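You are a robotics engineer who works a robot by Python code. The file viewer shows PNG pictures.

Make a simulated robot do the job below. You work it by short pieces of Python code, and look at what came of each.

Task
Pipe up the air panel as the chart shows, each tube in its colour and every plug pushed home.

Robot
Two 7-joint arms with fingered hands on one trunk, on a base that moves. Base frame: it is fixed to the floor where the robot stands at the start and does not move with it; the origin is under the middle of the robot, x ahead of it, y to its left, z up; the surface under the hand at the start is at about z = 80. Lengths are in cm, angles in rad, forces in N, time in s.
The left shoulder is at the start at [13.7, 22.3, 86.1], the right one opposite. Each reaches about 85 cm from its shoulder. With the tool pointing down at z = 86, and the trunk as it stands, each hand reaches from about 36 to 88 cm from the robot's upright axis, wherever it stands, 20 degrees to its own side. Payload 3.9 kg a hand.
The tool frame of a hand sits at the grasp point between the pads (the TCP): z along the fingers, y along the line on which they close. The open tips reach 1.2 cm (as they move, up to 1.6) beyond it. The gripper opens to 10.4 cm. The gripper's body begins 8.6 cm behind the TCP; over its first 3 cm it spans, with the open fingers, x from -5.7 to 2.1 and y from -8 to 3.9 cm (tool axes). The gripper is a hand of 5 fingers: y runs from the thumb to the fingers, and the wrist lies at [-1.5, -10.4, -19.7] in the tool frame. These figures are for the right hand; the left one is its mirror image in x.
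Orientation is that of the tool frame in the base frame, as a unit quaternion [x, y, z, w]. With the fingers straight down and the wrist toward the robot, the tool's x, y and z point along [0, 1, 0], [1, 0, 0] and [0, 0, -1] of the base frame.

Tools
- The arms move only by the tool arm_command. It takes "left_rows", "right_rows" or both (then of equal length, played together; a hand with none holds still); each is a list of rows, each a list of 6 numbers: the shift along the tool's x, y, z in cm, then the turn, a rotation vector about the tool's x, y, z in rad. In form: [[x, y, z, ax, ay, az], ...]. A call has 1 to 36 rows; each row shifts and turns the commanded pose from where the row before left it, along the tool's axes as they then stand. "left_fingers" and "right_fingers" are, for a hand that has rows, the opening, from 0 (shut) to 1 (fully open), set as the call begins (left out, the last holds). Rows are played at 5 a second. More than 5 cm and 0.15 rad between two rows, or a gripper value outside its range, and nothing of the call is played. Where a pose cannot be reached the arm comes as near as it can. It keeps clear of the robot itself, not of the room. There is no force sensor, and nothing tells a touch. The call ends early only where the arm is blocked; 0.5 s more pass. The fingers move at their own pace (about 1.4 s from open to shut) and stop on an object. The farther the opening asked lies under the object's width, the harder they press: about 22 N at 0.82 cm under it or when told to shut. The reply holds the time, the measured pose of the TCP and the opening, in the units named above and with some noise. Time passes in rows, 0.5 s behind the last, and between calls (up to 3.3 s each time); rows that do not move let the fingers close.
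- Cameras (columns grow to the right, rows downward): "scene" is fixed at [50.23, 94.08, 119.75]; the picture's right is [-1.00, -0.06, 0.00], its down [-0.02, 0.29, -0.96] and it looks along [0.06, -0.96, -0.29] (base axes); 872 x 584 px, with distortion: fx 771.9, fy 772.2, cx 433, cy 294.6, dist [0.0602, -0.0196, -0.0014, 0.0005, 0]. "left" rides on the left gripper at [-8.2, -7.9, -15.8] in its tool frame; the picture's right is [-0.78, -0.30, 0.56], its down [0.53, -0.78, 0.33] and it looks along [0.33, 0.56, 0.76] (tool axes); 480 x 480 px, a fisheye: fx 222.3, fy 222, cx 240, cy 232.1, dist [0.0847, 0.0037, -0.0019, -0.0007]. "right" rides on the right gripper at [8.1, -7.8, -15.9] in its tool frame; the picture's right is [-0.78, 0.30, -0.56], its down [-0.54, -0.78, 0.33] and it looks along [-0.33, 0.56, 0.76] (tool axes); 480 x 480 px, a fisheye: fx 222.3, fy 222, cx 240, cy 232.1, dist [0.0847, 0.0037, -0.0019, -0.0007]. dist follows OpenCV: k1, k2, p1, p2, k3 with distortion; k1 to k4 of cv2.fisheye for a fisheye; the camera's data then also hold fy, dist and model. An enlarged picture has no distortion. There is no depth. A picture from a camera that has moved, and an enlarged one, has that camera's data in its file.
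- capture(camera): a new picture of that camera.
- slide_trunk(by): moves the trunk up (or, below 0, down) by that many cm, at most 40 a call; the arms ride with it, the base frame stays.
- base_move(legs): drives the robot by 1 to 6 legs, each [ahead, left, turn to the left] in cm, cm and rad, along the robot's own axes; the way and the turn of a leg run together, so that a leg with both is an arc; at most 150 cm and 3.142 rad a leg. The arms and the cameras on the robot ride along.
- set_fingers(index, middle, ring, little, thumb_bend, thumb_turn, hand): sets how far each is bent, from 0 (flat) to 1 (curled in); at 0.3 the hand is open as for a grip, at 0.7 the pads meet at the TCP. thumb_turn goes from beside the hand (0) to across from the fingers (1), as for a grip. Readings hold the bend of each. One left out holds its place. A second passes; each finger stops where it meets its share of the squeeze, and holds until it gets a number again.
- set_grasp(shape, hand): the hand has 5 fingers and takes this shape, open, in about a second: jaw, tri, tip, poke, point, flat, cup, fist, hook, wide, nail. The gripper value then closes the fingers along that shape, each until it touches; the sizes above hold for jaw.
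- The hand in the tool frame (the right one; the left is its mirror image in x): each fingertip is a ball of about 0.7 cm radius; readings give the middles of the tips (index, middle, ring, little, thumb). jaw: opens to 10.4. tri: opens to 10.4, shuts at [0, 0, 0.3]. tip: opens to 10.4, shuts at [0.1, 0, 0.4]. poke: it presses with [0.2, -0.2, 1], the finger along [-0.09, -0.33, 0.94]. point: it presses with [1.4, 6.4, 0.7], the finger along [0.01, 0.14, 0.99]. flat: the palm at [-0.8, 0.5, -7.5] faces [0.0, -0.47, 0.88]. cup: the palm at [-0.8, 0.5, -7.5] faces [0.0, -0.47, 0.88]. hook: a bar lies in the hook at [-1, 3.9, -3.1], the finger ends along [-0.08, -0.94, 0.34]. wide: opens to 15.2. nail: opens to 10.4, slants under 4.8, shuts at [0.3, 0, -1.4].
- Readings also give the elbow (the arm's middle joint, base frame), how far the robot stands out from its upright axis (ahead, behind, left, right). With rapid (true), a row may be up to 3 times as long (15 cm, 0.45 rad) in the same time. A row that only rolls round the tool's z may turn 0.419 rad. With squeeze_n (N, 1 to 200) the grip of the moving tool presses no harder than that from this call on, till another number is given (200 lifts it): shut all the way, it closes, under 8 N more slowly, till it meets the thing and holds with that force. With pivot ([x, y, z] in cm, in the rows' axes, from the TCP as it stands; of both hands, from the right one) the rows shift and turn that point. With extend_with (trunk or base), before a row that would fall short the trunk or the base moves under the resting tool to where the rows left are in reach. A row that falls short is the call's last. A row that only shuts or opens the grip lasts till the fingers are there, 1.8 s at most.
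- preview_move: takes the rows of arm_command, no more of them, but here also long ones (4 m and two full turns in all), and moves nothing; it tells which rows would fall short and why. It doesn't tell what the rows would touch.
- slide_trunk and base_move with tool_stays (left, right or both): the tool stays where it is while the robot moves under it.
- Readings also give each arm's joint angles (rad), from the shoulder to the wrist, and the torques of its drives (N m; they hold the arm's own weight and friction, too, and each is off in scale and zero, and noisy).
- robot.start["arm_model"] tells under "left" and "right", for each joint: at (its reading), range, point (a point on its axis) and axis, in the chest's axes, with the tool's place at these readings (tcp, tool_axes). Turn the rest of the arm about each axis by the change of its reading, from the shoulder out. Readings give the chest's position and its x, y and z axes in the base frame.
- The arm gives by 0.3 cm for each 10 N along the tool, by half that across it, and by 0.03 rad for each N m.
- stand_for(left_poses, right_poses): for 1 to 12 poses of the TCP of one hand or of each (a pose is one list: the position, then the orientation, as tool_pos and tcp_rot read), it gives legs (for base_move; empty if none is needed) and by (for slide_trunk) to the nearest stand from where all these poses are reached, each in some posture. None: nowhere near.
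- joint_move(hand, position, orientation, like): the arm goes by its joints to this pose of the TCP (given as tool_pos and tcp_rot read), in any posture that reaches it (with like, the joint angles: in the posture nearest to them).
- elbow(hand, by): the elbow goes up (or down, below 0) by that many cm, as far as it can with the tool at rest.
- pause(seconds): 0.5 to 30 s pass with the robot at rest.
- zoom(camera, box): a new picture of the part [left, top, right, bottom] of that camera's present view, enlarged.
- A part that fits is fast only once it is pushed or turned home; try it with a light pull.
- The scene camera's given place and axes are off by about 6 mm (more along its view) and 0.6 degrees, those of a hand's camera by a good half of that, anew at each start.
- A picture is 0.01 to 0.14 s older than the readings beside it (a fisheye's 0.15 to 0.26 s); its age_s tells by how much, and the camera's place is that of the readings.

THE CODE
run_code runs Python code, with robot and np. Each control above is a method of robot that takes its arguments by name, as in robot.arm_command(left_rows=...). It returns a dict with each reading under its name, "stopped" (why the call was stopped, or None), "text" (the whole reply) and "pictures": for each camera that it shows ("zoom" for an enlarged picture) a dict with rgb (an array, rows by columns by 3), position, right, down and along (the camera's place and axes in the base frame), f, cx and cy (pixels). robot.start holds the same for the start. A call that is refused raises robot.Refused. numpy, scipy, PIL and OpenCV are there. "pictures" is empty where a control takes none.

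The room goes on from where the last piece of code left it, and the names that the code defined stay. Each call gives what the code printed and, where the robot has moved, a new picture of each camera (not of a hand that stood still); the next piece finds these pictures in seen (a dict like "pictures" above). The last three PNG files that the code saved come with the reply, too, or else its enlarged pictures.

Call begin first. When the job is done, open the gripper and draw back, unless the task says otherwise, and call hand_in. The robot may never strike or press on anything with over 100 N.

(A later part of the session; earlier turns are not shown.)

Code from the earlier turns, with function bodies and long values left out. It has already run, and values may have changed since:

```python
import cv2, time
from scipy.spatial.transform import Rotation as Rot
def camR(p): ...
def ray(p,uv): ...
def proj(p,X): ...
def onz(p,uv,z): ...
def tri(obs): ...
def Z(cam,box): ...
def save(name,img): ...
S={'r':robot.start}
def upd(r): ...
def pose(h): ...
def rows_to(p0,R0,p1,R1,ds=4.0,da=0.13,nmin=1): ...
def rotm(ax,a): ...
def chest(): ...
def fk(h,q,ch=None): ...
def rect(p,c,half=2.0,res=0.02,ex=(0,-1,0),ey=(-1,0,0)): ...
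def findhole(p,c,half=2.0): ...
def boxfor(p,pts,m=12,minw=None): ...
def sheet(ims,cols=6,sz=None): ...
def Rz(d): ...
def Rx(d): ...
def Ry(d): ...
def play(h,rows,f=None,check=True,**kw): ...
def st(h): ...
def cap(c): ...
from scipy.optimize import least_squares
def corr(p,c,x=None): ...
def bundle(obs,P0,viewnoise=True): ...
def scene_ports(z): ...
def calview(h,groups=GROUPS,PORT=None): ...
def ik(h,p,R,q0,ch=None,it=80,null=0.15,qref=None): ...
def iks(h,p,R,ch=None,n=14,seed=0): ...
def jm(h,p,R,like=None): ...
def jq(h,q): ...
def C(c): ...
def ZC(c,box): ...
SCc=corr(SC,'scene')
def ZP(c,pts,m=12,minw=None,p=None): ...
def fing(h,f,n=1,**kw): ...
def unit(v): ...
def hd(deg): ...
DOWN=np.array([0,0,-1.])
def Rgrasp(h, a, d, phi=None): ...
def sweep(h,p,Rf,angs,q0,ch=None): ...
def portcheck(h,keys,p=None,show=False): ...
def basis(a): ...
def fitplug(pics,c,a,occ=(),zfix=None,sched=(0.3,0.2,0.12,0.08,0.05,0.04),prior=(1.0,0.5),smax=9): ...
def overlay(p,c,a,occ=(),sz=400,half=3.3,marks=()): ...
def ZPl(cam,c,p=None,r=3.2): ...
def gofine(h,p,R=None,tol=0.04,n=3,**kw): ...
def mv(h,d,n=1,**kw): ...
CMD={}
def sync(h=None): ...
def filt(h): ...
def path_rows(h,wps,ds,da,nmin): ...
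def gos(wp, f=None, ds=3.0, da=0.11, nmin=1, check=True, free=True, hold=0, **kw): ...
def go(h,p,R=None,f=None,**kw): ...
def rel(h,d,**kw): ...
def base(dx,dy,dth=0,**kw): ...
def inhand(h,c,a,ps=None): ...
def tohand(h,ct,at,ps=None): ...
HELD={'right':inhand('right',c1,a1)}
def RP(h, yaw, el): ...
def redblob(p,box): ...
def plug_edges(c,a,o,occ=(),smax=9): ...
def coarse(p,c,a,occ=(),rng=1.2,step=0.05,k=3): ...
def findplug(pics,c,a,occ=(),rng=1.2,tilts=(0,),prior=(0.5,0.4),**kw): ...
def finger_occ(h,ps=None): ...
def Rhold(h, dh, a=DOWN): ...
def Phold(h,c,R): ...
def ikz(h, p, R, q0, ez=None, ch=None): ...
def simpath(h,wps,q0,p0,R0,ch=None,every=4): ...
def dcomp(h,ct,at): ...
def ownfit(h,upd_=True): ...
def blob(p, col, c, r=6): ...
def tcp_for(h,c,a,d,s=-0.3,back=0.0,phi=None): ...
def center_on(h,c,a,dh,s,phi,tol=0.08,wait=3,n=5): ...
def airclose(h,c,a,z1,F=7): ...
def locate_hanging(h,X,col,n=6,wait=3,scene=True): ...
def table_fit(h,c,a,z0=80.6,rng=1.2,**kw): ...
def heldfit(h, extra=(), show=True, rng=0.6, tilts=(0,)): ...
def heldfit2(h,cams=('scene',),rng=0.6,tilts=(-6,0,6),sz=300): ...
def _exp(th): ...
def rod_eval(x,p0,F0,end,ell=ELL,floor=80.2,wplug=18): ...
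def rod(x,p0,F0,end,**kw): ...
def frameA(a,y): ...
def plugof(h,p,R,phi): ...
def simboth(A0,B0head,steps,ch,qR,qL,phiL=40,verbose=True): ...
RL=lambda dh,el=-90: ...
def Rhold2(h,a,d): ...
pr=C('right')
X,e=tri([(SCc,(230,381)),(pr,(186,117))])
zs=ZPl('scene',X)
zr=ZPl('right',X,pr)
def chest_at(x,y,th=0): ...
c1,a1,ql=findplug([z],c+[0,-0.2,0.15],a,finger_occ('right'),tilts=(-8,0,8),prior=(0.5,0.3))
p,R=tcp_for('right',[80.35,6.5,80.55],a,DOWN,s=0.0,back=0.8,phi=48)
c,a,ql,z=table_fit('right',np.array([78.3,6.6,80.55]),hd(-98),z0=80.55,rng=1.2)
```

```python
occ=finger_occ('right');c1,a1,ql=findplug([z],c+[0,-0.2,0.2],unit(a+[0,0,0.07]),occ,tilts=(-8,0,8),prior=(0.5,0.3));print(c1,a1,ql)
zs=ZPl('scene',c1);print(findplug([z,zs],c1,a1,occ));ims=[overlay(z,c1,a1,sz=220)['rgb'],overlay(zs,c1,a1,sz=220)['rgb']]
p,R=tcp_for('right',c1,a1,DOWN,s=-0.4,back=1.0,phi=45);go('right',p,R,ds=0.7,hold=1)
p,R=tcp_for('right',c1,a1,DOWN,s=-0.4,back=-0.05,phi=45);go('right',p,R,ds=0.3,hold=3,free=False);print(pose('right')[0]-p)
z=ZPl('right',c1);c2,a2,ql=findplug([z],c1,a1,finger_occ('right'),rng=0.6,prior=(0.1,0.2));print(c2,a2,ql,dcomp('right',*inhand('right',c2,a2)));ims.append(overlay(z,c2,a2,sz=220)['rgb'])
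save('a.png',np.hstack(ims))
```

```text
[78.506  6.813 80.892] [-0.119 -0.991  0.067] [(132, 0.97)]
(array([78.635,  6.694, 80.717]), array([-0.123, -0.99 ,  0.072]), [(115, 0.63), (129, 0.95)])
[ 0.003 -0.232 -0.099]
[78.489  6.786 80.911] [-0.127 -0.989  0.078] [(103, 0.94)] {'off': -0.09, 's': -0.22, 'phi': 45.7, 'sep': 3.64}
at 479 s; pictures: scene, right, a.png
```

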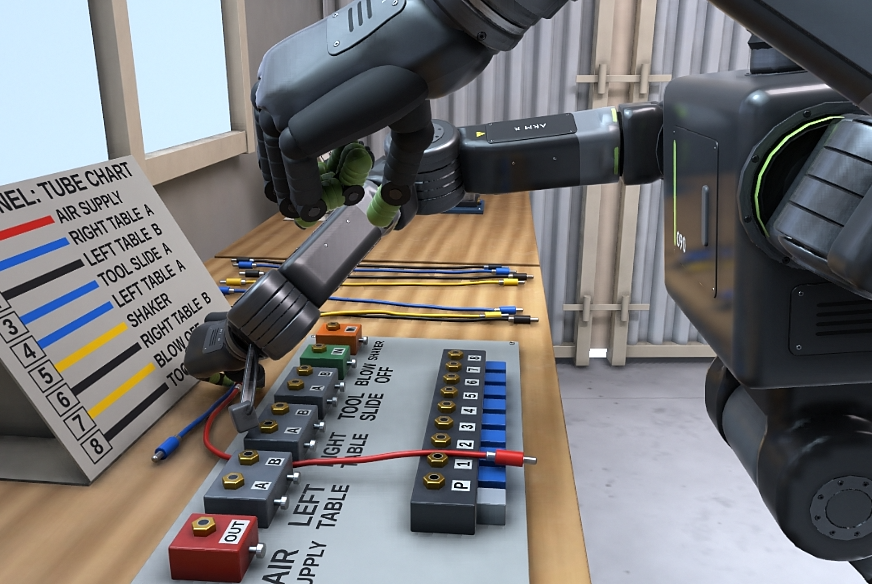

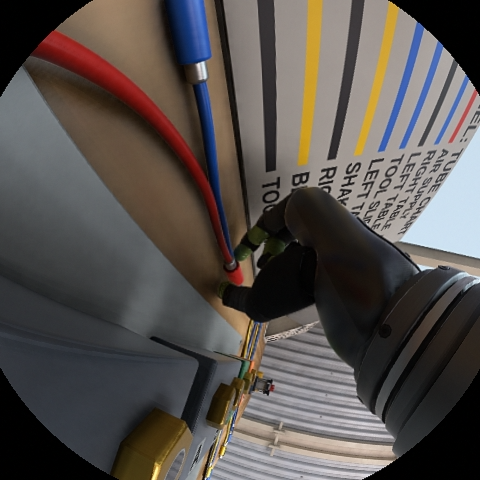

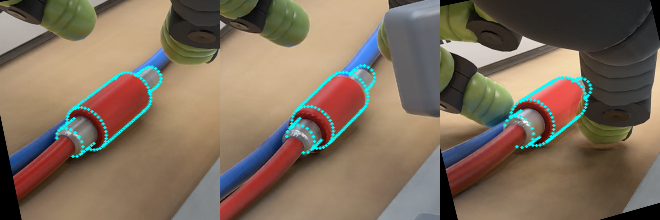

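```python
HELD['right']=inhand('right',c2,a2)
fing('right',0,2,squeeze_n=6);fing('right',0,2,squeeze_n=200);ims=[heldfit('right')[0]]
rel('right',[0,0,5],ds=0.8,hold=3);ims.append(heldfit('right')[0])
save('a.png',np.hstack(ims))
```

```text
right 481.8 [-0.2   0.11  0.41] [-0.67  0.18  0.72] [(89, 0.76)] {'off': 0.01, 's': -0.13, 'phi': 42.8, 'sep': 2.17} [0.09 0.85 0.52] [-0.41 -1.32  0.19]
right 483.9 [-0.37  0.11  0.6 ] [-0.7   0.17  0.69] [(83, 0.88)] {'off': -0.03, 's': -0.39, 'phi': 45.2, 'sep': 2.09} [0.09 0.76 0.54] [-0.31 -1.33  0.24]
at 484 s; pictures: scene, right, a.png
```

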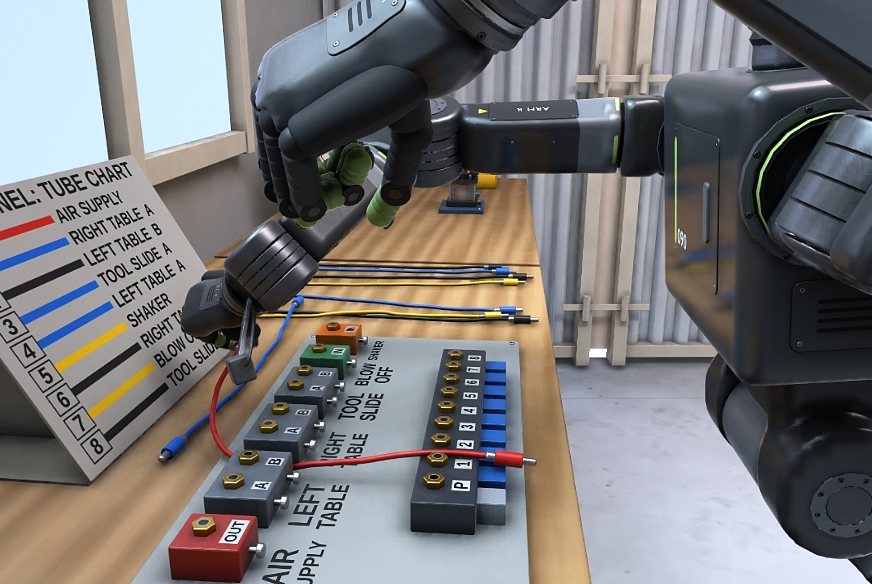

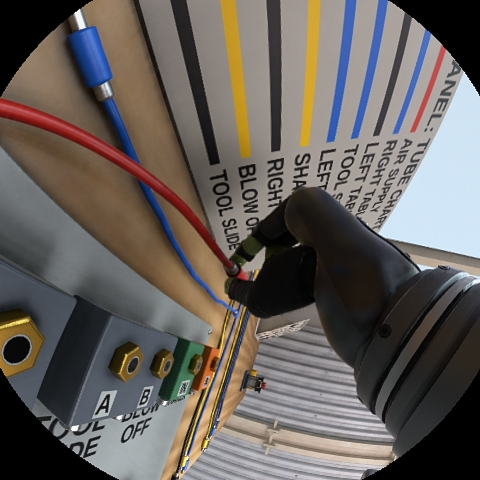

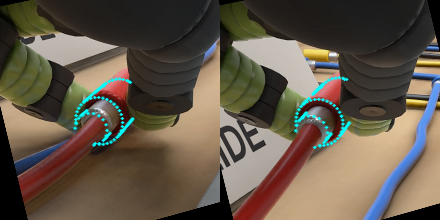

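```python
gos({'right':[([76,7,96],RP('right',-75,18)),([74,6,106],RP('right',-50,35))]},ds=1.5,da=0.08,hold=3);st('right')
save('a.png',heldfit2('right',sz=400,tilts=(-10,0,10)))
print(S['r']['right_fingertips'])
```

```text
right [ 74.01   6.   106.06] z [ 0.629 -0.758 -0.171] y [0.77  0.638 0.002] w 0.32 q [2.187, 0.401, -2.119, 2.135, 0.478, -1.663, 0.637]
right 487.5 [-0.45 -0.35  0.24] [-0.771  0.09   0.631] [(80, 0.9), (30, 0.77)] {'off': -0.27, 's': -0.15, 'phi': 50.7, 'sep': 2.0}
[[0.09, 0.76, 0.54], [-0.73, -0.22, -5.78], [-2.49, -0.46, -6.57], [-3.73, -0.63, -6.91], [-0.39, -1.24, 0.16]]
at 488 s; pictures: scene, right, a.png
```

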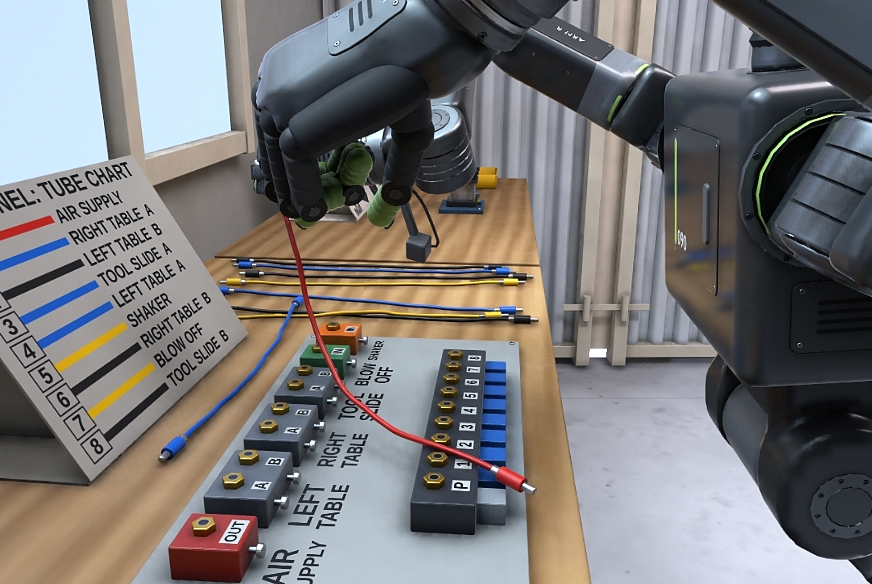

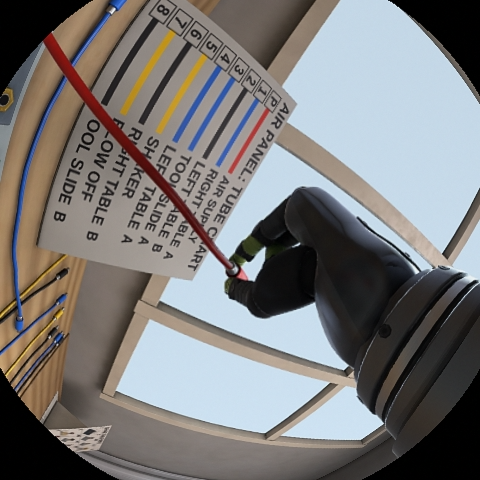

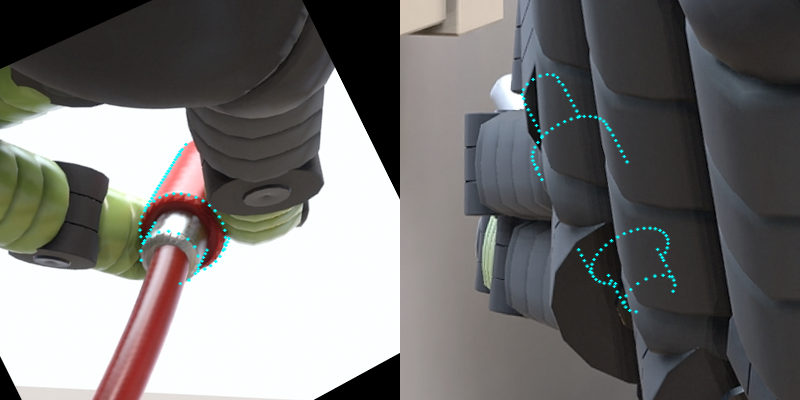

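```python
HELD['right']=(np.array([-0.5,-0.25,0.45]),HELD['right'][1])
R=Rhold2('right',hd(-72),DOWN)
gos({'right':[([70,-6,98],RP('right',-65,18)),([66,-12,89],R),([64.5,-7,85],R)]},ds=1.5,da=0.08,hold=3);st('right')
```

```text
right [64.41 -7.23 84.95] z [ 0.14  -0.616 -0.775] y [0.975 0.221 0.   ] w 0.26 q [1.803, 0.883, -2.11, 2.274, 0.504, -1.564, 1.129]
at 493 s; pictures: scene, right
```

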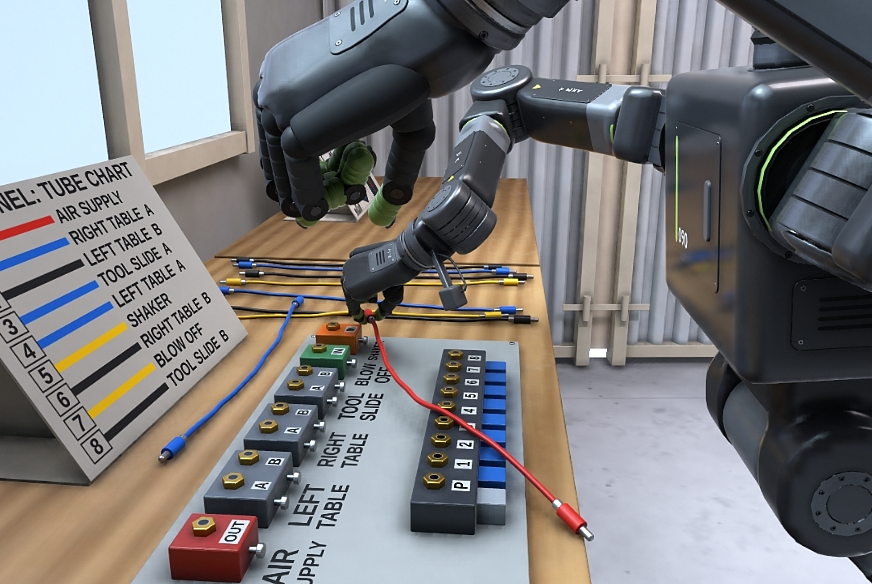

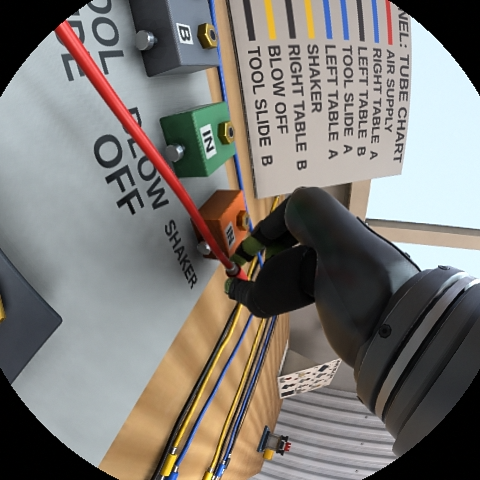

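```python
R=Rhold2('right',hd(-72),DOWN)
gos({'right':[([63,-17,85.5],R),(Phold('right',[63,-16.8,80.9],R),R)]},ds=1.0,hold=1,free=False)
fing('right',0.21,2);del HELD['right']
rel('right',[0,0,2.5],ds=1,hold=3)
c,a,ql,z=table_fit('right',np.array([63,-16.8,80.55]),hd(-72),z0=80.55,rng=1.2);print(c,a,ql,fitplug([z],c,a,finger_occ('right')))
save('a.png',overlay(z,c,a,half=4.5)['rgb'])
```

```text
[ 63.447 -17.528  80.55 ] [ 0.144 -0.99   0.   ] [(119, 0.87)] (array([ 63.096, -16.977,  80.839]), array([ 0.14 , -0.99 , -0.007]), [(112, 0.92)])
at 500 s; pictures: scene, right, a.png
```

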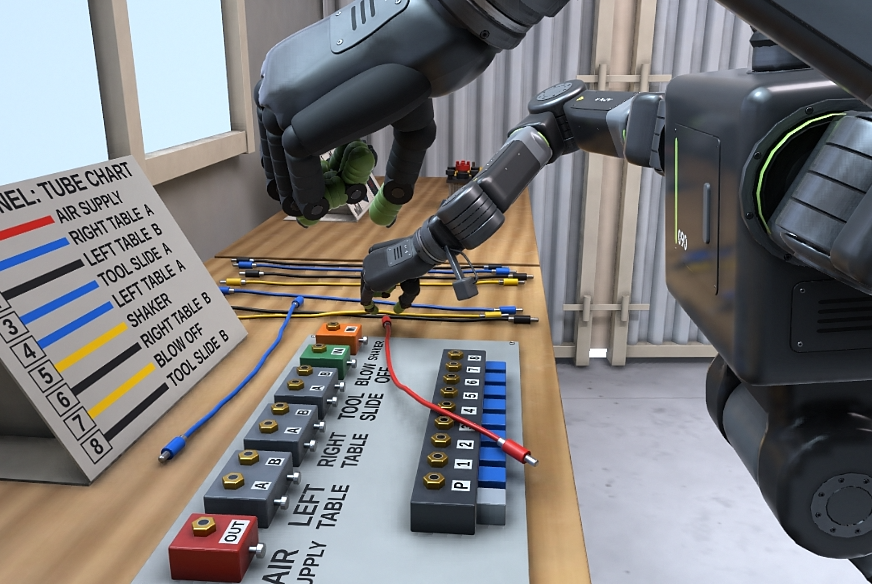

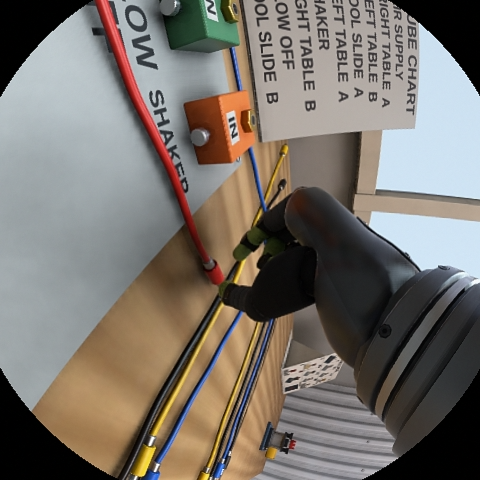

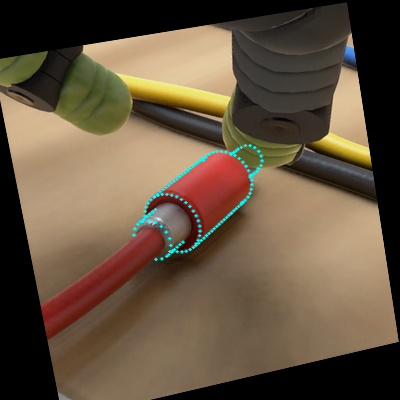

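```python
def settle(t=0.5): upd(robot.pause(seconds=t))
def pick(h,c,a,phi=45,s=-0.4,close=True):
    ims=[]
    p,R=tcp_for(h,c,a,DOWN,s=s,back=2.2,phi=phi);go(h,p,R,ds=1.0,hold=1);settle()
    z=ZPl(h,c,r=4);occ=finger_occ(h);c1,a1,ql=findplug([z],c,a,occ,rng=1.0,tilts=(-8,0,8),prior=(0.5,0.3));print('hover',c1,a1,ql);ims.append(overlay(z,c1,a1,occ,sz=220)['rgb'])
    if np.linalg.norm(c1-c)>1.3 or ql[0][0]*ql[0][1]<75 or abs(c1[2]-c[2])>0.5:
        save('a.png',np.hstack(ims));raise RuntimeError('doubtful fit')
    a1=unit([a1[0],a1[1],np.clip(a1[2],-0.1,0.03)])
    p,R=tcp_for(h,c1,a1,DOWN,s=s,back=0.8,phi=phi);go(h,p,R,ds=0.7)
    p,R=tcp_for(h,c1,a1,DOWN,s=s,back=0.0,phi=phi);go(h,p,R,ds=0.3,hold=1,free=False);settle()
    z=ZPl(h,c1);occ=finger_occ(h);c2,a2,ql=findplug([z],c1,a1,occ,rng=0.5,prior=(0.08,0.2));HELD[h]=inhand(h,c2,a2);dc=dcomp(h,*HELD[h]);print('down',pose(h)[0]-p,HELD[h][0],ql,dc);ims.append(overlay(z,c2,a2,occ,sz=220)['rgb'])
    if close and abs(dc['off'])<0.3 and abs(HELD[h][0][1])<0.45:
        fing(h,0,2,squeeze_n=6);fing(h,0,2,squeeze_n=200)
        rel(h,[0,0,2.5],ds=0.6,hold=1);settle();ims.append(heldfit(h)[0])
    else: del HELD[h];print('not closed')
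    save('a.png',np.hstack(ims))
pick('right',np.array([63.15,-17.05,80.78]),unit([0.14,-0.99,0]))
```

```text
hover [ 63.129 -17.155  80.911] [ 0.163 -0.986 -0.034] [(120, 0.89)]
down [ 0.038 -0.14   0.054] [-0.052 -0.398  0.671] [(95, 0.96)] {'off': 0.23, 's': -0.25, 'phi': 40.5, 'sep': 3.61}
right 508.0 [ 0.06 -0.19  0.61] [-0.71 -0.01  0.7 ] [(82, 0.93)] {'off': 0.23, 's': -0.18, 'phi': 45.6, 'sep': 2.24} [0.09 1.09 0.43] [-0.02 -1.15  0.22]
at 508 s; pictures: scene, right, a.png
```

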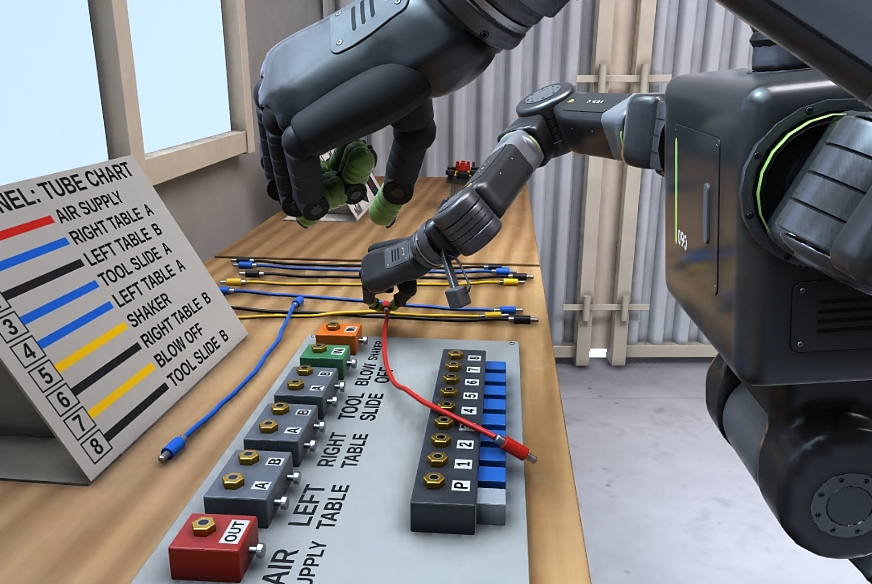

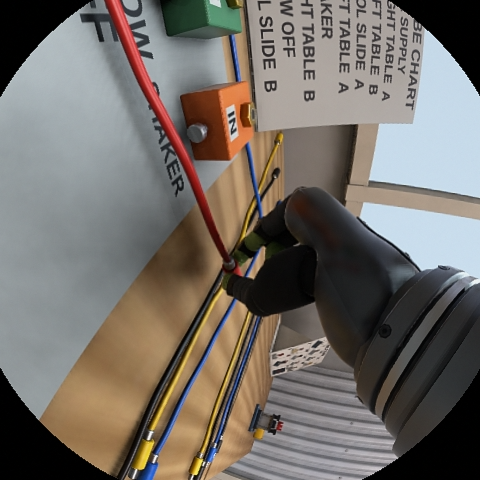

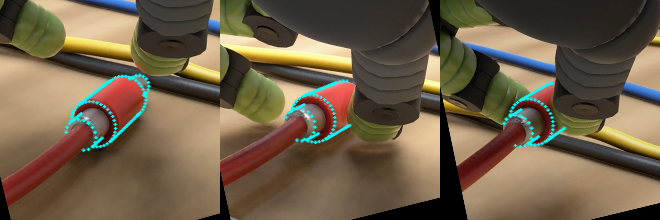

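```python
def dcomp(h,ct,at):
    dt=unit(np.cross([0,1,0],at))*(1 if h=='right' else -1);ft=np.array(S['r'][h+'_fingertips']);m=np.array([0.05 if h=='right' else -0.05,-0.08,0.42])
    return dict(off=round(float((ct-m)@dt),2),s=round(float((m-ct)@at),2),phi=round(float(np.degrees(np.arctan2(abs(at[0]),at[2]))),1),sep=round(float(ft[0][1]-ft[4][1]),2))
def pick(h,c,a,phi=45,s=-0.4,close=True,zt=80.55):
    ims=[]
    p,R=tcp_for(h,c,a,DOWN,s=s,back=2.2,phi=phi);go(h,p,R,ds=1.0,hold=1);settle()
    z=ZPl(h,c,r=4);occ=finger_occ(h);c1,a1,ql=findplug([z],c,a,occ,rng=1.0,tilts=(-8,0,8),prior=(0.5,0.3));print('hover',c1,a1,ql);ims.append(overlay(z,c1,a1,occ,sz=220)['rgb'])
    if np.linalg.norm(c1-c)>1.3 or ql[0][0]*ql[0][1]<70 or abs(c1[2]-zt)>0.5:
        save('a.png',np.hstack(ims));raise RuntimeError('doubtful fit')
    c1=onz(z,proj(z,c1),(c1[2]+zt)/2);a1=unit([a1[0],a1[1],0])
    p,R=tcp_for(h,c1,a1,DOWN,s=s,back=0.8,phi=phi);go(h,p,R,ds=0.7)
    p,R=tcp_for(h,c1,a1,DOWN,s=s,back=0.0,phi=phi);go(h,p,R,ds=0.3,hold=1,free=False);settle();c2,a2=c1,a1
    for i in range(2):
        z=ZPl(h,c1);occ=finger_occ(h);c2,a2,ql=findplug([z],c2,a2,occ,rng=0.5,prior=(0.05,0.1));HELD[h]=inhand(h,c2,a2);dc=dcomp(h,*HELD[h]);print('down',pose(h)[0]-p,HELD[h][0],ql,dc)
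        e=tcp_for(h,c2,a1,DOWN,s=s,back=-0.03,phi=phi)[0]-pose(h)[0]
        if i==1 or (abs(e[2])<0.08 and np.linalg.norm(e)<0.22) or np.linalg.norm(e)>0.7: break
        rel(h,e,ds=0.3,hold=1,free=False);settle()
    ims.append(overlay(z,c2,a2,occ,sz=220)['rgb'])
    if close and abs(dc['off'])<0.25 and abs(HELD[h][0][1])<0.45:
        fing(h,0,2,squeeze_n=6);fing(h,0,2,squeeze_n=200)
        rel(h,[0,0,2.5],ds=0.6,hold=1);settle();ims.append(heldfit(h)[0])
    else: del HELD[h];print('not closed')
    save('a.png',np.hstack(ims))
rel('right',[0,0,-2.5],ds=0.6,hold=1,free=False);c,a=tohand('right',*HELD['right']);fing('right',0.21,2);del HELD['right']
pick('right',np.array([c[0],c[1],80.65]),unit([a[0],a[1],0]),zt=80.6)
```

```text
hover [ 62.97  -17.297  80.838] [ 0.123 -0.992 -0.026] [(122, 0.9)]
down [-0.036 -0.117  0.088] [ 0.079 -0.157  0.446] [(102, 0.89)] {'off': 0.04, 's': 0.0, 'phi': 43.4, 'sep': 3.73}
down [-0.186  0.463 -0.002] [-0.351 -0.035  0.818] [(96, 0.97)] {'off': -0.02, 's': -0.56, 'phi': 42.8, 'sep': 3.55}
right 520.1 [-0.21 -0.07  0.71] [-0.69 -0.01  0.73] [(82, 0.9)] {'off': 0.01, 's': -0.39, 'phi': 43.5, 'sep': 2.48} [0.07 1.23 0.35] [ 0.14 -1.25  0.28]
at 520 s; pictures: scene, right, a.png
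```

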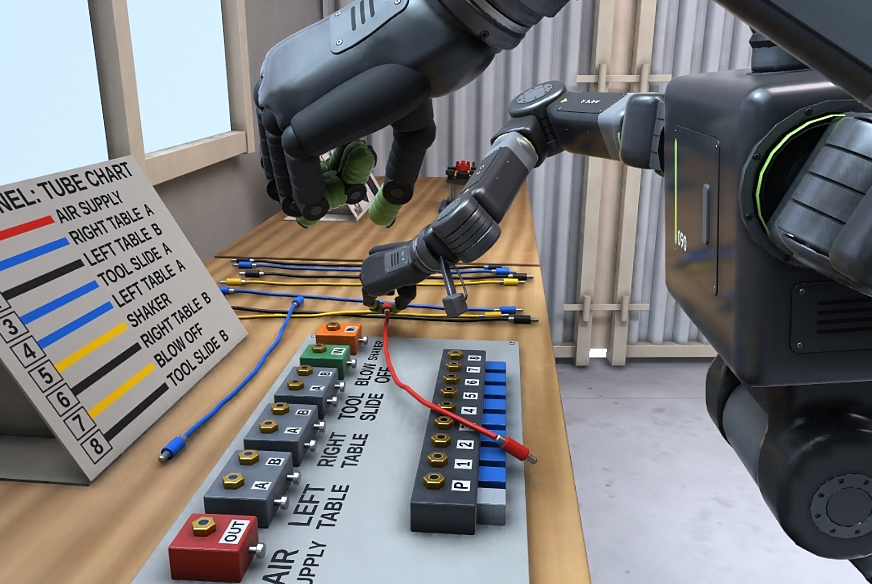

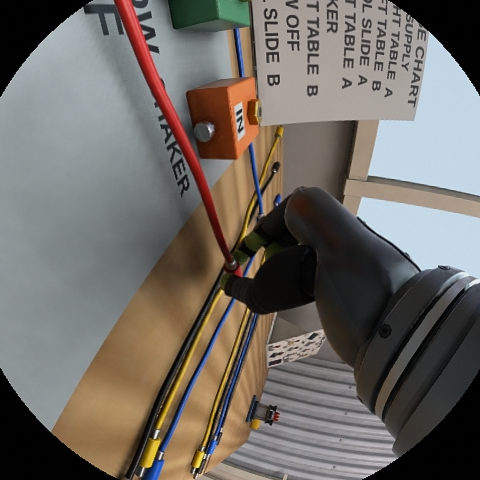

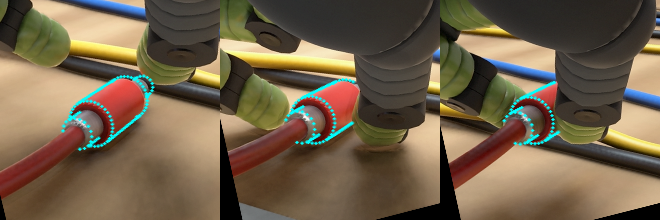

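```python
gos({'right':[([63,-12,97],RP('right',-65,18))]},ds=1.5,da=0.08)
base(-9,-3,tool_stays='right');st('right')
gos({'right':[([61,0,115],RP('right',-45,45)),([60,8,130],RP('right',-30,62))]},ds=1.5,da=0.08);st('right')
gos({'right':[([62,7,143],RP('right',-30,68))]},ds=1.0,da=0.08,hold=2);st('right');st('left')
save('a.png',heldfit('right')[0])
```

```text
base [19.74, 20.52, -0.004]
right [ 63.1  -12.02  96.97] z [ 0.372 -0.81  -0.454] y [ 0.908  0.418 -0.   ] w 0.69 q [1.95, 1.086, -2.049, 2.508, 0.323, -1.724, 0.621]
Traceback (most recent call last):
  File "code74", line 4, in <module>
    gos({'right':[([61,0,115],RP('right',-45,45)),([60,8,130],RP('right',-30,62))]},ds=1.5,da=0.08);st('right')
    ~~~^^^^^^^^^^^^^^^^^^^^^^^^^^^^^^^^^^^^^^^^^^^^^^^^^^^^^^^^^^^^^^^^^^^^^^^^^^^^^^^^^^^^^^^^^^^^
  File "code28", line 28, in gos
    raise RuntimeError('preview: '+t.split('\n')[0])
RuntimeError: preview: right hand would fall short: row 1, 2, 3, 4, 5, 6, 7, 8, 9, 11, 13 (row 1: joint 4 at its end (1 is at the shoulder); short by 0.8 cm and 0.017 rad; the last pose is in reach with the trunk moved by -5.0 cm; with extend_with the robot looks for a place from which the rows are in reach)
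at 524 s; pictures: scene, right
```

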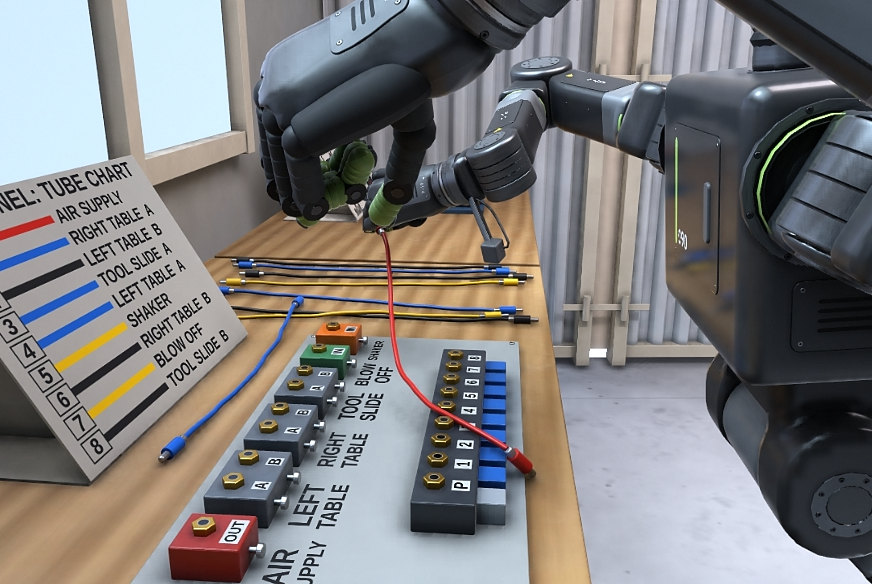

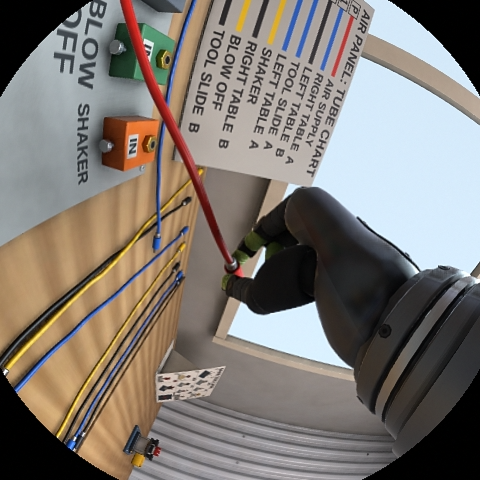

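```python
def base(dx,dy,dth=0,**kw):
    r=upd(robot.base_move(legs=[[float(dx),float(dy),float(dth)]],**kw))
    extra=[l for l in r['text'].split('\n') if not l.startswith(('t:','left_','right_','trunk','robot x','stands','chest'))]
    upd(robot.pause(seconds=0.5));sync();print('base',S['r']['robot x, y, heading'],extra)
go('right',[69,-10,99],RP('right',-55,22),ds=1.5);st('right')
base(-9,-3,tool_stays='right');st('right')
```

```text
right [ 69.16 -10.    99.15] z [ 0.524 -0.757 -0.39 ] y [ 0.822  0.57  -0.002] w 0.69 q [1.97, 1.061, -2.023, 2.377, 0.276, -1.492, 0.468]
base [10.42, 17.68, 0.003] []
right [69.11 -9.96 99.03] z [ 0.531 -0.753 -0.388] y [ 0.817  0.577 -0.001] w 0.74 q [1.939, 0.838, -1.995, 2.046, 0.337, -1.356, 0.473]
at 528 s; pictures: scene, right, left
```

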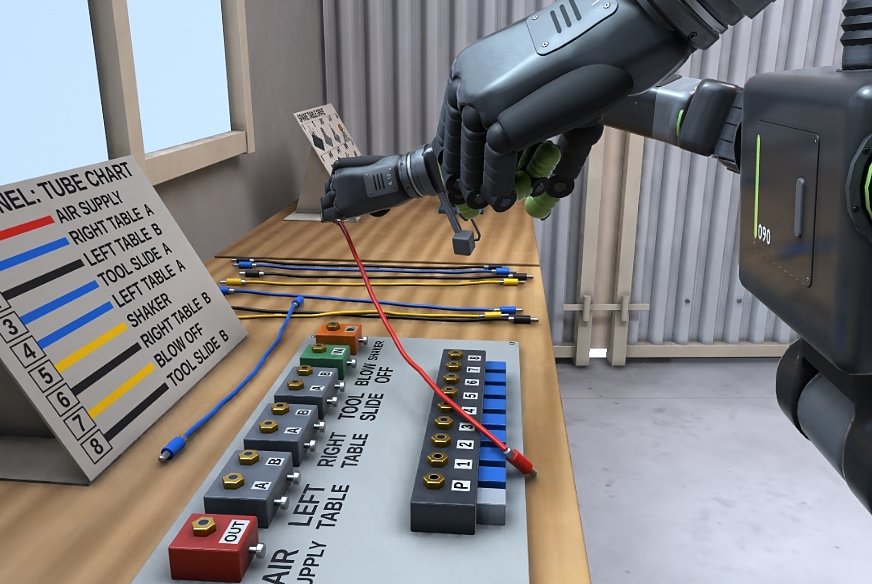

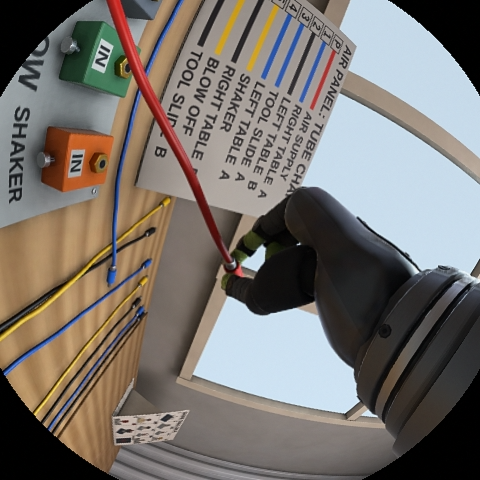

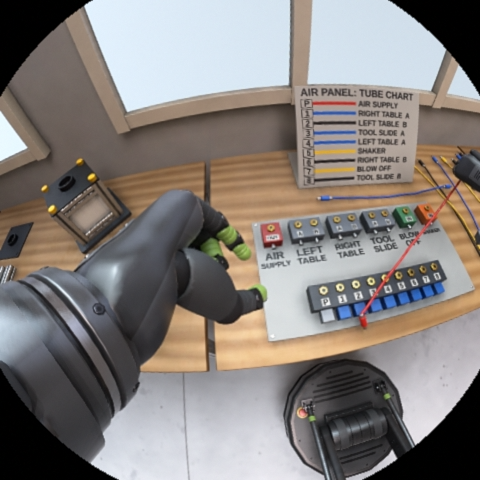

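```python
gos({'right':[([66,0,115],RP('right',-40,45)),([63,8,130],RP('right',-30,62))]},ds=1.5,da=0.08);st('right')
gos({'right':[([64,8,143],RP('right',-30,68))]},ds=1.0,da=0.08,hold=2);st('right')
X=np.array([62.2,9,93.5])
p,R=tcp_for('left',X,DOWN,hd(-90),back=12,phi=40)
gos({'left':[([58,42,106],None),(p+[0,0,1],R)]},f={'left':0.27},hold=1);st('left')
upd(robot.pause(seconds=12))
save('a.png',heldfit('right')[0])
```

```text
right [ 63.1    8.07 130.03] z [ 0.829 -0.476  0.294] y [0.498 0.867 0.   ] w 0.86 q [2.395, 0.592, -1.813, 2.161, 0.319, -1.349, 0.04]
right [ 63.91   8.04 143.  ] z [ 0.795 -0.466  0.388] y [0.505 0.863 0.   ] w 0.85 q [2.562, 0.562, -1.752, 1.89, 0.492, -1.131, -0.178]
left [62.33 21.21 95.05] z [ 0.001 -0.642 -0.767] y [ 1.    -0.001  0.002] w 2.93 q [1.613, 0.798, -1.562, 1.983, 0.981, -0.785, 1.66]
right 552.5 [0.1  0.19 0.91] [-0.64  0.08  0.76] [(77, 0.81)] {'off': 0.35, 's': -0.36, 'phi': 39.9, 'sep': 2.36} [-0.03  1.28  0.51] [ 0.18 -1.08  0.41]
at 552 s; pictures: scene, right, left, a.png
```

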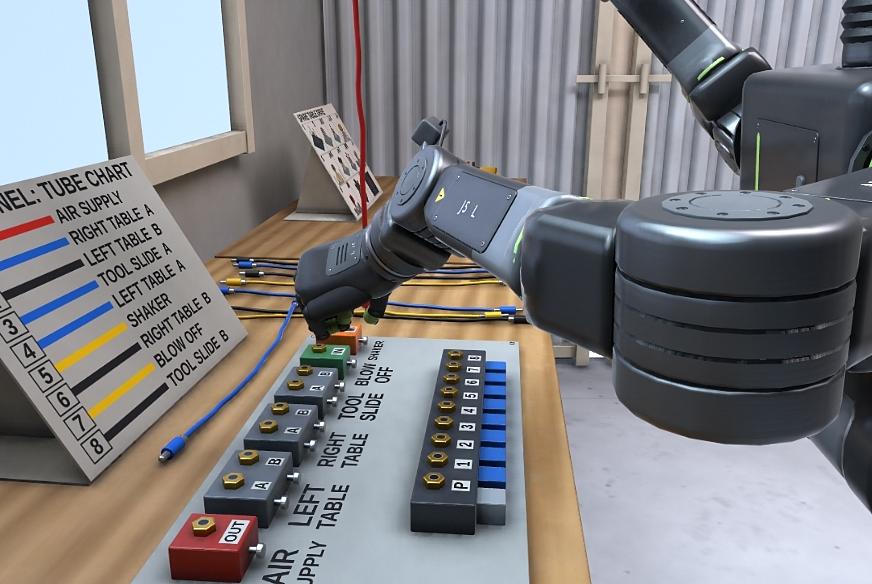

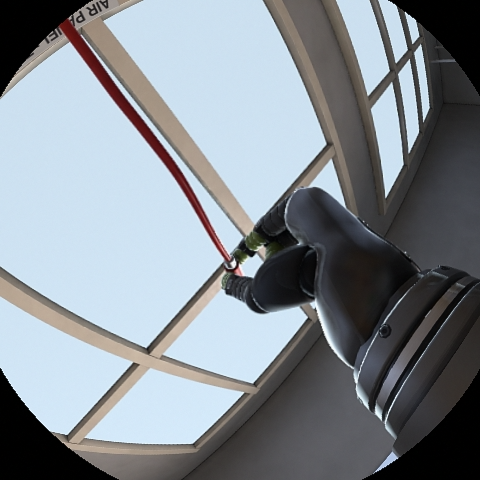

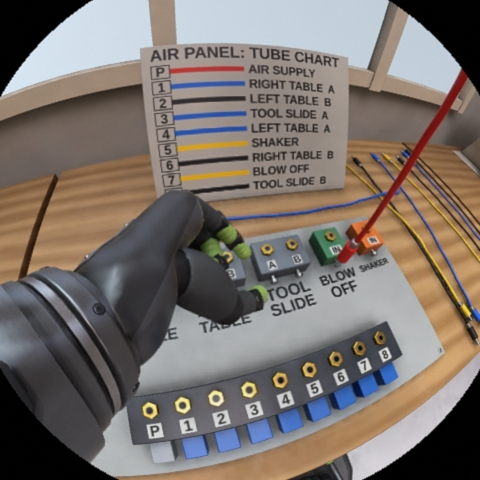

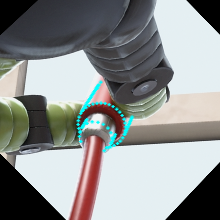

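```python
def center_on(h,c,a,dh,s,phi,tol=0.09,wait=1.0,n=5):
    p,R=tcp_for(h,c,a,hd(dh),s=s,phi=phi,back=2.5);go(h,p,R,ds=1.5,hold=1);settle();a0=a;cs=c.copy()
    z=ZPl(h,c);c,a,ql=findplug([z],c,a,finger_occ(h),rng=1.0,prior=(0.4,0.1));print('near',c,ql)
    if ql[0][0]*ql[0][1]<90 or np.linalg.norm(c-cs)>1.3: return c,a,z,False
    p,R=tcp_for(h,c,a0,hd(dh),s=s,phi=phi);go(h,p,R,ds=0.8,hold=1);cs=c.copy()
    for i in range(n):
        settle(wait);occ=finger_occ(h)
        z=ZPl(h,c);c1,a1,ql=findplug([z],c,a,occ,rng=0.8,prior=(0.12,0.1))
        settle(0.5);z=ZPl(h,c);c,a,ql=findplug([z],c1,a1,occ,rng=0.5,prior=(0.12,0.1))
        p,R=tcp_for(h,c,a0,hd(dh),s=s,phi=phi);e=p-pose(h)[0];ed,ey=e@hd(dh),e@hd(dh+90);sw=np.linalg.norm((c-c1)[:2])
        print('off d,y,z',round(ed,2),round(ey,2),round(e[2],2),'moving',round(sw,2),ql)
        if ql[0][0]*ql[0][1]<85 or np.linalg.norm(c-cs)>1.0: return c,a,z,False
        if abs(ed)<tol and abs(ey)<0.25 and abs(e[2])<0.25 and sw<0.1: return c,a,z,True
        if sw<0.15: go(h,CMD[h]['p']+0.8*e,ds=0.7,hold=1)
    return c,a,z,False
def airgrab(h,X,col,dh,phi=40,s=-0.4):
    c,a,z=locate_hanging(h,np.array(X,float),col,scene=False)
    assert np.linalg.norm(c-X)<5
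    c,a,z1,ok=center_on(h,c,a,dh,s,phi)
    if not ok: save('a.png',overlay(z1,c,a)['rgb']);print('NOT closed');return False
    fing(h,0,2,squeeze_n=6);fing(h,0,2,squeeze_n=200);HELD[h]=inhand(h,c,a)
    save('a.png',np.hstack([overlay(z1,c,a,sz=220)['rgb'],heldfit(h)[0]]+[heldfit(k)[0] for k in HELD if k!=h]));return True
airgrab('left',[62.4,9,93.3],'red',-90)
```

```text
552.5 [62.231  9.512 93.343] [-0.005  0.019 -1.   ] [(134, 0.94)]
553.0 [62.229  9.514 93.342] [-0.005  0.02  -1.   ] [(134, 0.95)]
near [62.119  9.536 93.404] [(127, 0.93)]
off d,y,z 0.66 -0.03 0.1 moving 0.01 [(118, 0.93)]
off d,y,z 0.36 0.0 0.09 moving 0.01 [(122, 0.94)]
off d,y,z -0.29 0.16 -0.01 moving 0.07 [(122, 0.93)]
off d,y,z -0.18 -0.01 0.11 moving 0.03 [(121, 0.91)]
off d,y,z 0.0 0.02 -0.21 moving 0.0 [(117, 0.93)]
left 569.9 [0.46 0.14 0.79] [ 0.72 -0.02  0.7 ] [(80, 0.89)] {'off': -0.09, 's': -0.62, 'phi': 45.8, 'sep': 2.16} [-0.09  1.07  0.33] [ 0.16 -1.09  0.31]
right 569.9 [-0.6   0.8   2.36] [-0.57  0.21  0.8 ] [(71, 0.73)] {'off': 0.6, 's': -2.09, 'phi': 35.6, 'sep': 2.39} [0.12 1.18 0.38] [ 0.02 -1.21  0.31]
at 570 s; pictures: scene, left, a.png
```

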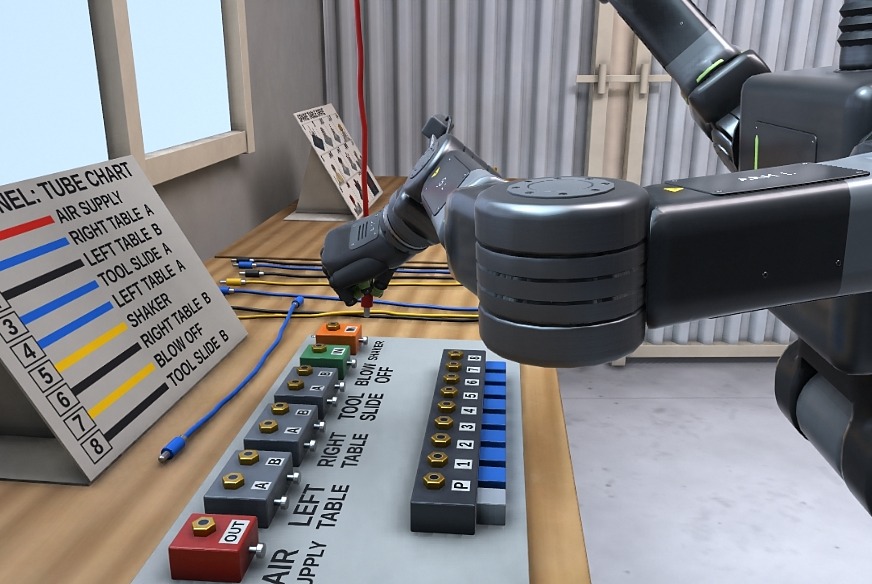

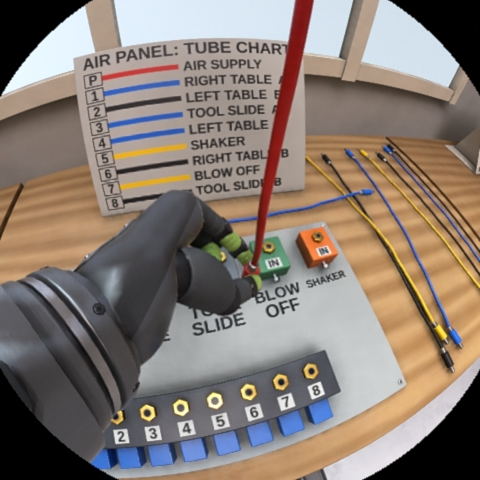

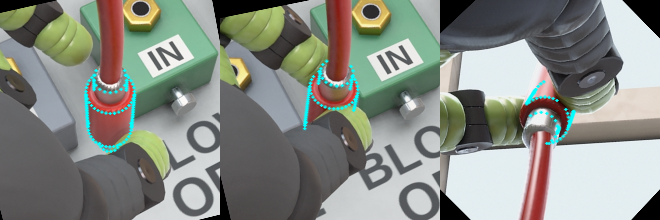

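```python
def fitplug(pics,c,a,occ=(),zfix=None,sched=(0.3,0.2,0.12,0.08,0.05,0.04),prior=(1.0,0.5),smax=9,extra=None):
    c=np.array(c,float);a=unit(a);c0=c.copy();a0=a.copy()
    labs=[cv2.GaussianBlur(np.sqrt(p['rgb'].astype(np.float32)+4)*16,(0,0),1.0) for p in pics]
    for Lc in sched:
        M=[]
        for p,im in zip(pics,labs):
            L,T=plug_edges(c,a,p['position'],list(occ)+list(p.get('occ',[])),smax)
            if len(L)<3: M.append(None);continue
            uv=proj(p,c+L);tt=proj(p,c+L+0.01*T)-uv;tn=np.linalg.norm(tt,axis=1);tt/=tn[:,None];nn=np.c_[-tt[:,1],tt[:,0]]
            w=unit(c-p['position']);b1,b2=basis(w);J=np.array([proj(p,c+0.1*b)-proj(p,c) for b in(b1,b2)]).T*10
            scl=np.linalg.norm(nn@J,axis=1);ds=np.linspace(-Lc,Lc,41);g=0
            for k in(-2,0,2):
                def smp(off):
                    xy=uv[:,None]+nn[:,None]*(ds[None,:,None]*scl[:,None,None]+off)+tt[:,None]*k
                    return cv2.remap(im,xy[...,0].astype(np.float32),xy[...,1].astype(np.float32),cv2.INTER_LINEAR,borderMode=cv2.BORDER_REPLICATE)
                g=g+smp(1.)-smp(-1.)
            g=np.linalg.norm(g,axis=2)/3;j=(g*np.exp(-0.5*(ds/Lc)**2*1.5)).argmax(1);gm=g[np.arange(len(j)),j]
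            H,W=im.shape[:2];ins=(uv[:,0]>3)&(uv[:,0]<W-3)&(uv[:,1]>3)&(uv[:,1]<H-3)
            wt=np.clip((gm-2)/12,0,1)*(j>0)*(j<40)*ins
            M.append((L,uv+nn*(ds[j]*scl)[:,None],nn,scl,wt))
        u,v=basis(a)
        def res(x,raw=False):
            dR=Rot.from_rotvec(u*x[3]+v*x[4]).as_matrix();out=[]
            for p,m in zip(pics,M):
                if m is None: continue
                L,tg,nn,scl,wt=m;e=((proj(p,c+x[:3]+L@dR.T)-tg)*nn).sum(1)/scl
                if raw: out.append((e,wt))
                else:
                    sg=Lc*0.3;r=e/sg;out.append(np.sign(r)*np.sqrt(np.log1p(r*r)+1e-12)*wt*sg/0.05)
            if raw: return out
            out+=[(c+x[:3]-c0)/prior[0],(dR@a-a0)/prior[1]]
            if zfix is not None: out+=[[(c[2]+x[2]-zfix)/0.02,(dR@a)[2]/0.02]]
            if extra is not None: out+=[extra(c+x[:3],dR@a)]
            return np.concatenate(out)
        x=least_squares(res,np.zeros(5),max_nfev=15,diff_step=None,x_scale=0.1).x
        qual=[(int((w>0.3).sum()),round(float(np.mean(abs(e[w>0.3])<0.02)),2) if (w>0.3).any() else 0) for e,w in res(x,True)]
        c=c+x[:3];a=Rot.from_rotvec(u*x[3]+v*x[4]).apply(a)
    return c,a,qual
def pinch_prior(h,sy=0.07,ss=0.25):
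    p,R=pose(h);ft=np.array(S['r'][h+'_fingertips']);m=(ft[0]+ft[4])/2;s0=(np.array([0,-0.08,0.42])-HELD[h][0])@HELD[h][1]
    def ex(c,a):
        ct,at=R.T@(c-p),R.T@a;s=(np.array([0,-0.08,0.42])-ct)@at
        return [((ct+s*at)[1]-m[1]-0.03)/sy,(s-s0)/ss,at[1]/0.12]
    return ex
def heldfit(h,rng=0.6,tilts=(-7,0,7)):
    ct,at=HELD[h];c,a=tohand(h,ct,at);z=ZPl(h,c);occ=finger_occ(h)
    c1,a1,ql=findplug([z],c,a,occ,rng=rng,tilts=tilts,prior=(0.5,0.3),extra=pinch_prior(h))
    ct,at=inhand(h,c1,a1);HELD[h]=(ct,at)
    print(h,S['r']['t'],ct.round(2),at.round(2),ql,dcomp(h,ct,at))
    return overlay(z,c1,a1,occ,sz=220)['rgb'],z
HELD['right']=(np.array([-0.1,0,0.75]),unit([-0.67,0,0.74]))
ims=[heldfit('right')[0],heldfit('left')[0]]
gos({'right':[([68,-1,134],RP('right',-50,20))],'left':[([62,17,98],Rhold('left',-85))]},ds=1.5,da=0.08)
gos({'right':[([70,0,120],RP('right',-65,-35))],'left':[([61,23,103],None)]},ds=1.5,da=0.08)
gos({'right':[([70,8,104],Rhold('right',95))],'left':[([60,29,104],None)]},ds=1.5,da=0.08,hold=2);settle()
st('right');st('left');ims+=[heldfit('right')[0],heldfit('left')[0]]
save('a.png',np.hstack(ims))
```

```text
right 569.9 [0.01 0.03 0.89] [-0.65  0.03  0.76] [(82, 0.65)] {'off': 0.27, 's': -0.38, 'phi': 40.7, 'sep': 2.39}
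left 569.9 [0.41 0.05 0.65] [ 0.7  -0.    0.71] [(79, 0.94)] {'off': -0.17, 's': -0.49, 'phi': 44.8, 'sep': 2.16}
right [ 69.83   7.9  104.14] z [-0.078  0.647 -0.758] y [ 0.996  0.087 -0.028] w 0.67 q [1.747, 0.799, -1.456, 1.58, 1.655, -0.843, 0.948]
left [ 59.81  29.07 103.96] z [ 0.063 -0.698 -0.713] y [0.997 0.082 0.007] w 0.76 q [1.74, 1.073, -1.447, 2.121, 1.253, -0.834, 1.56]
right 580.0 [-0.05  0.01  0.82] [-0.78 -0.03  0.63] [(83, 0.94)] {'off': 0.25, 's': -0.33, 'phi': 51.2, 'sep': 2.43}
left 580.0 [0.19 0.01 0.85] [ 0.68 -0.04  0.73] [(77, 0.92)] {'off': 0.11, 's': -0.48, 'phi': 42.8, 'sep': 2.13}
at 580 s; pictures: scene, right, left, a.png
```

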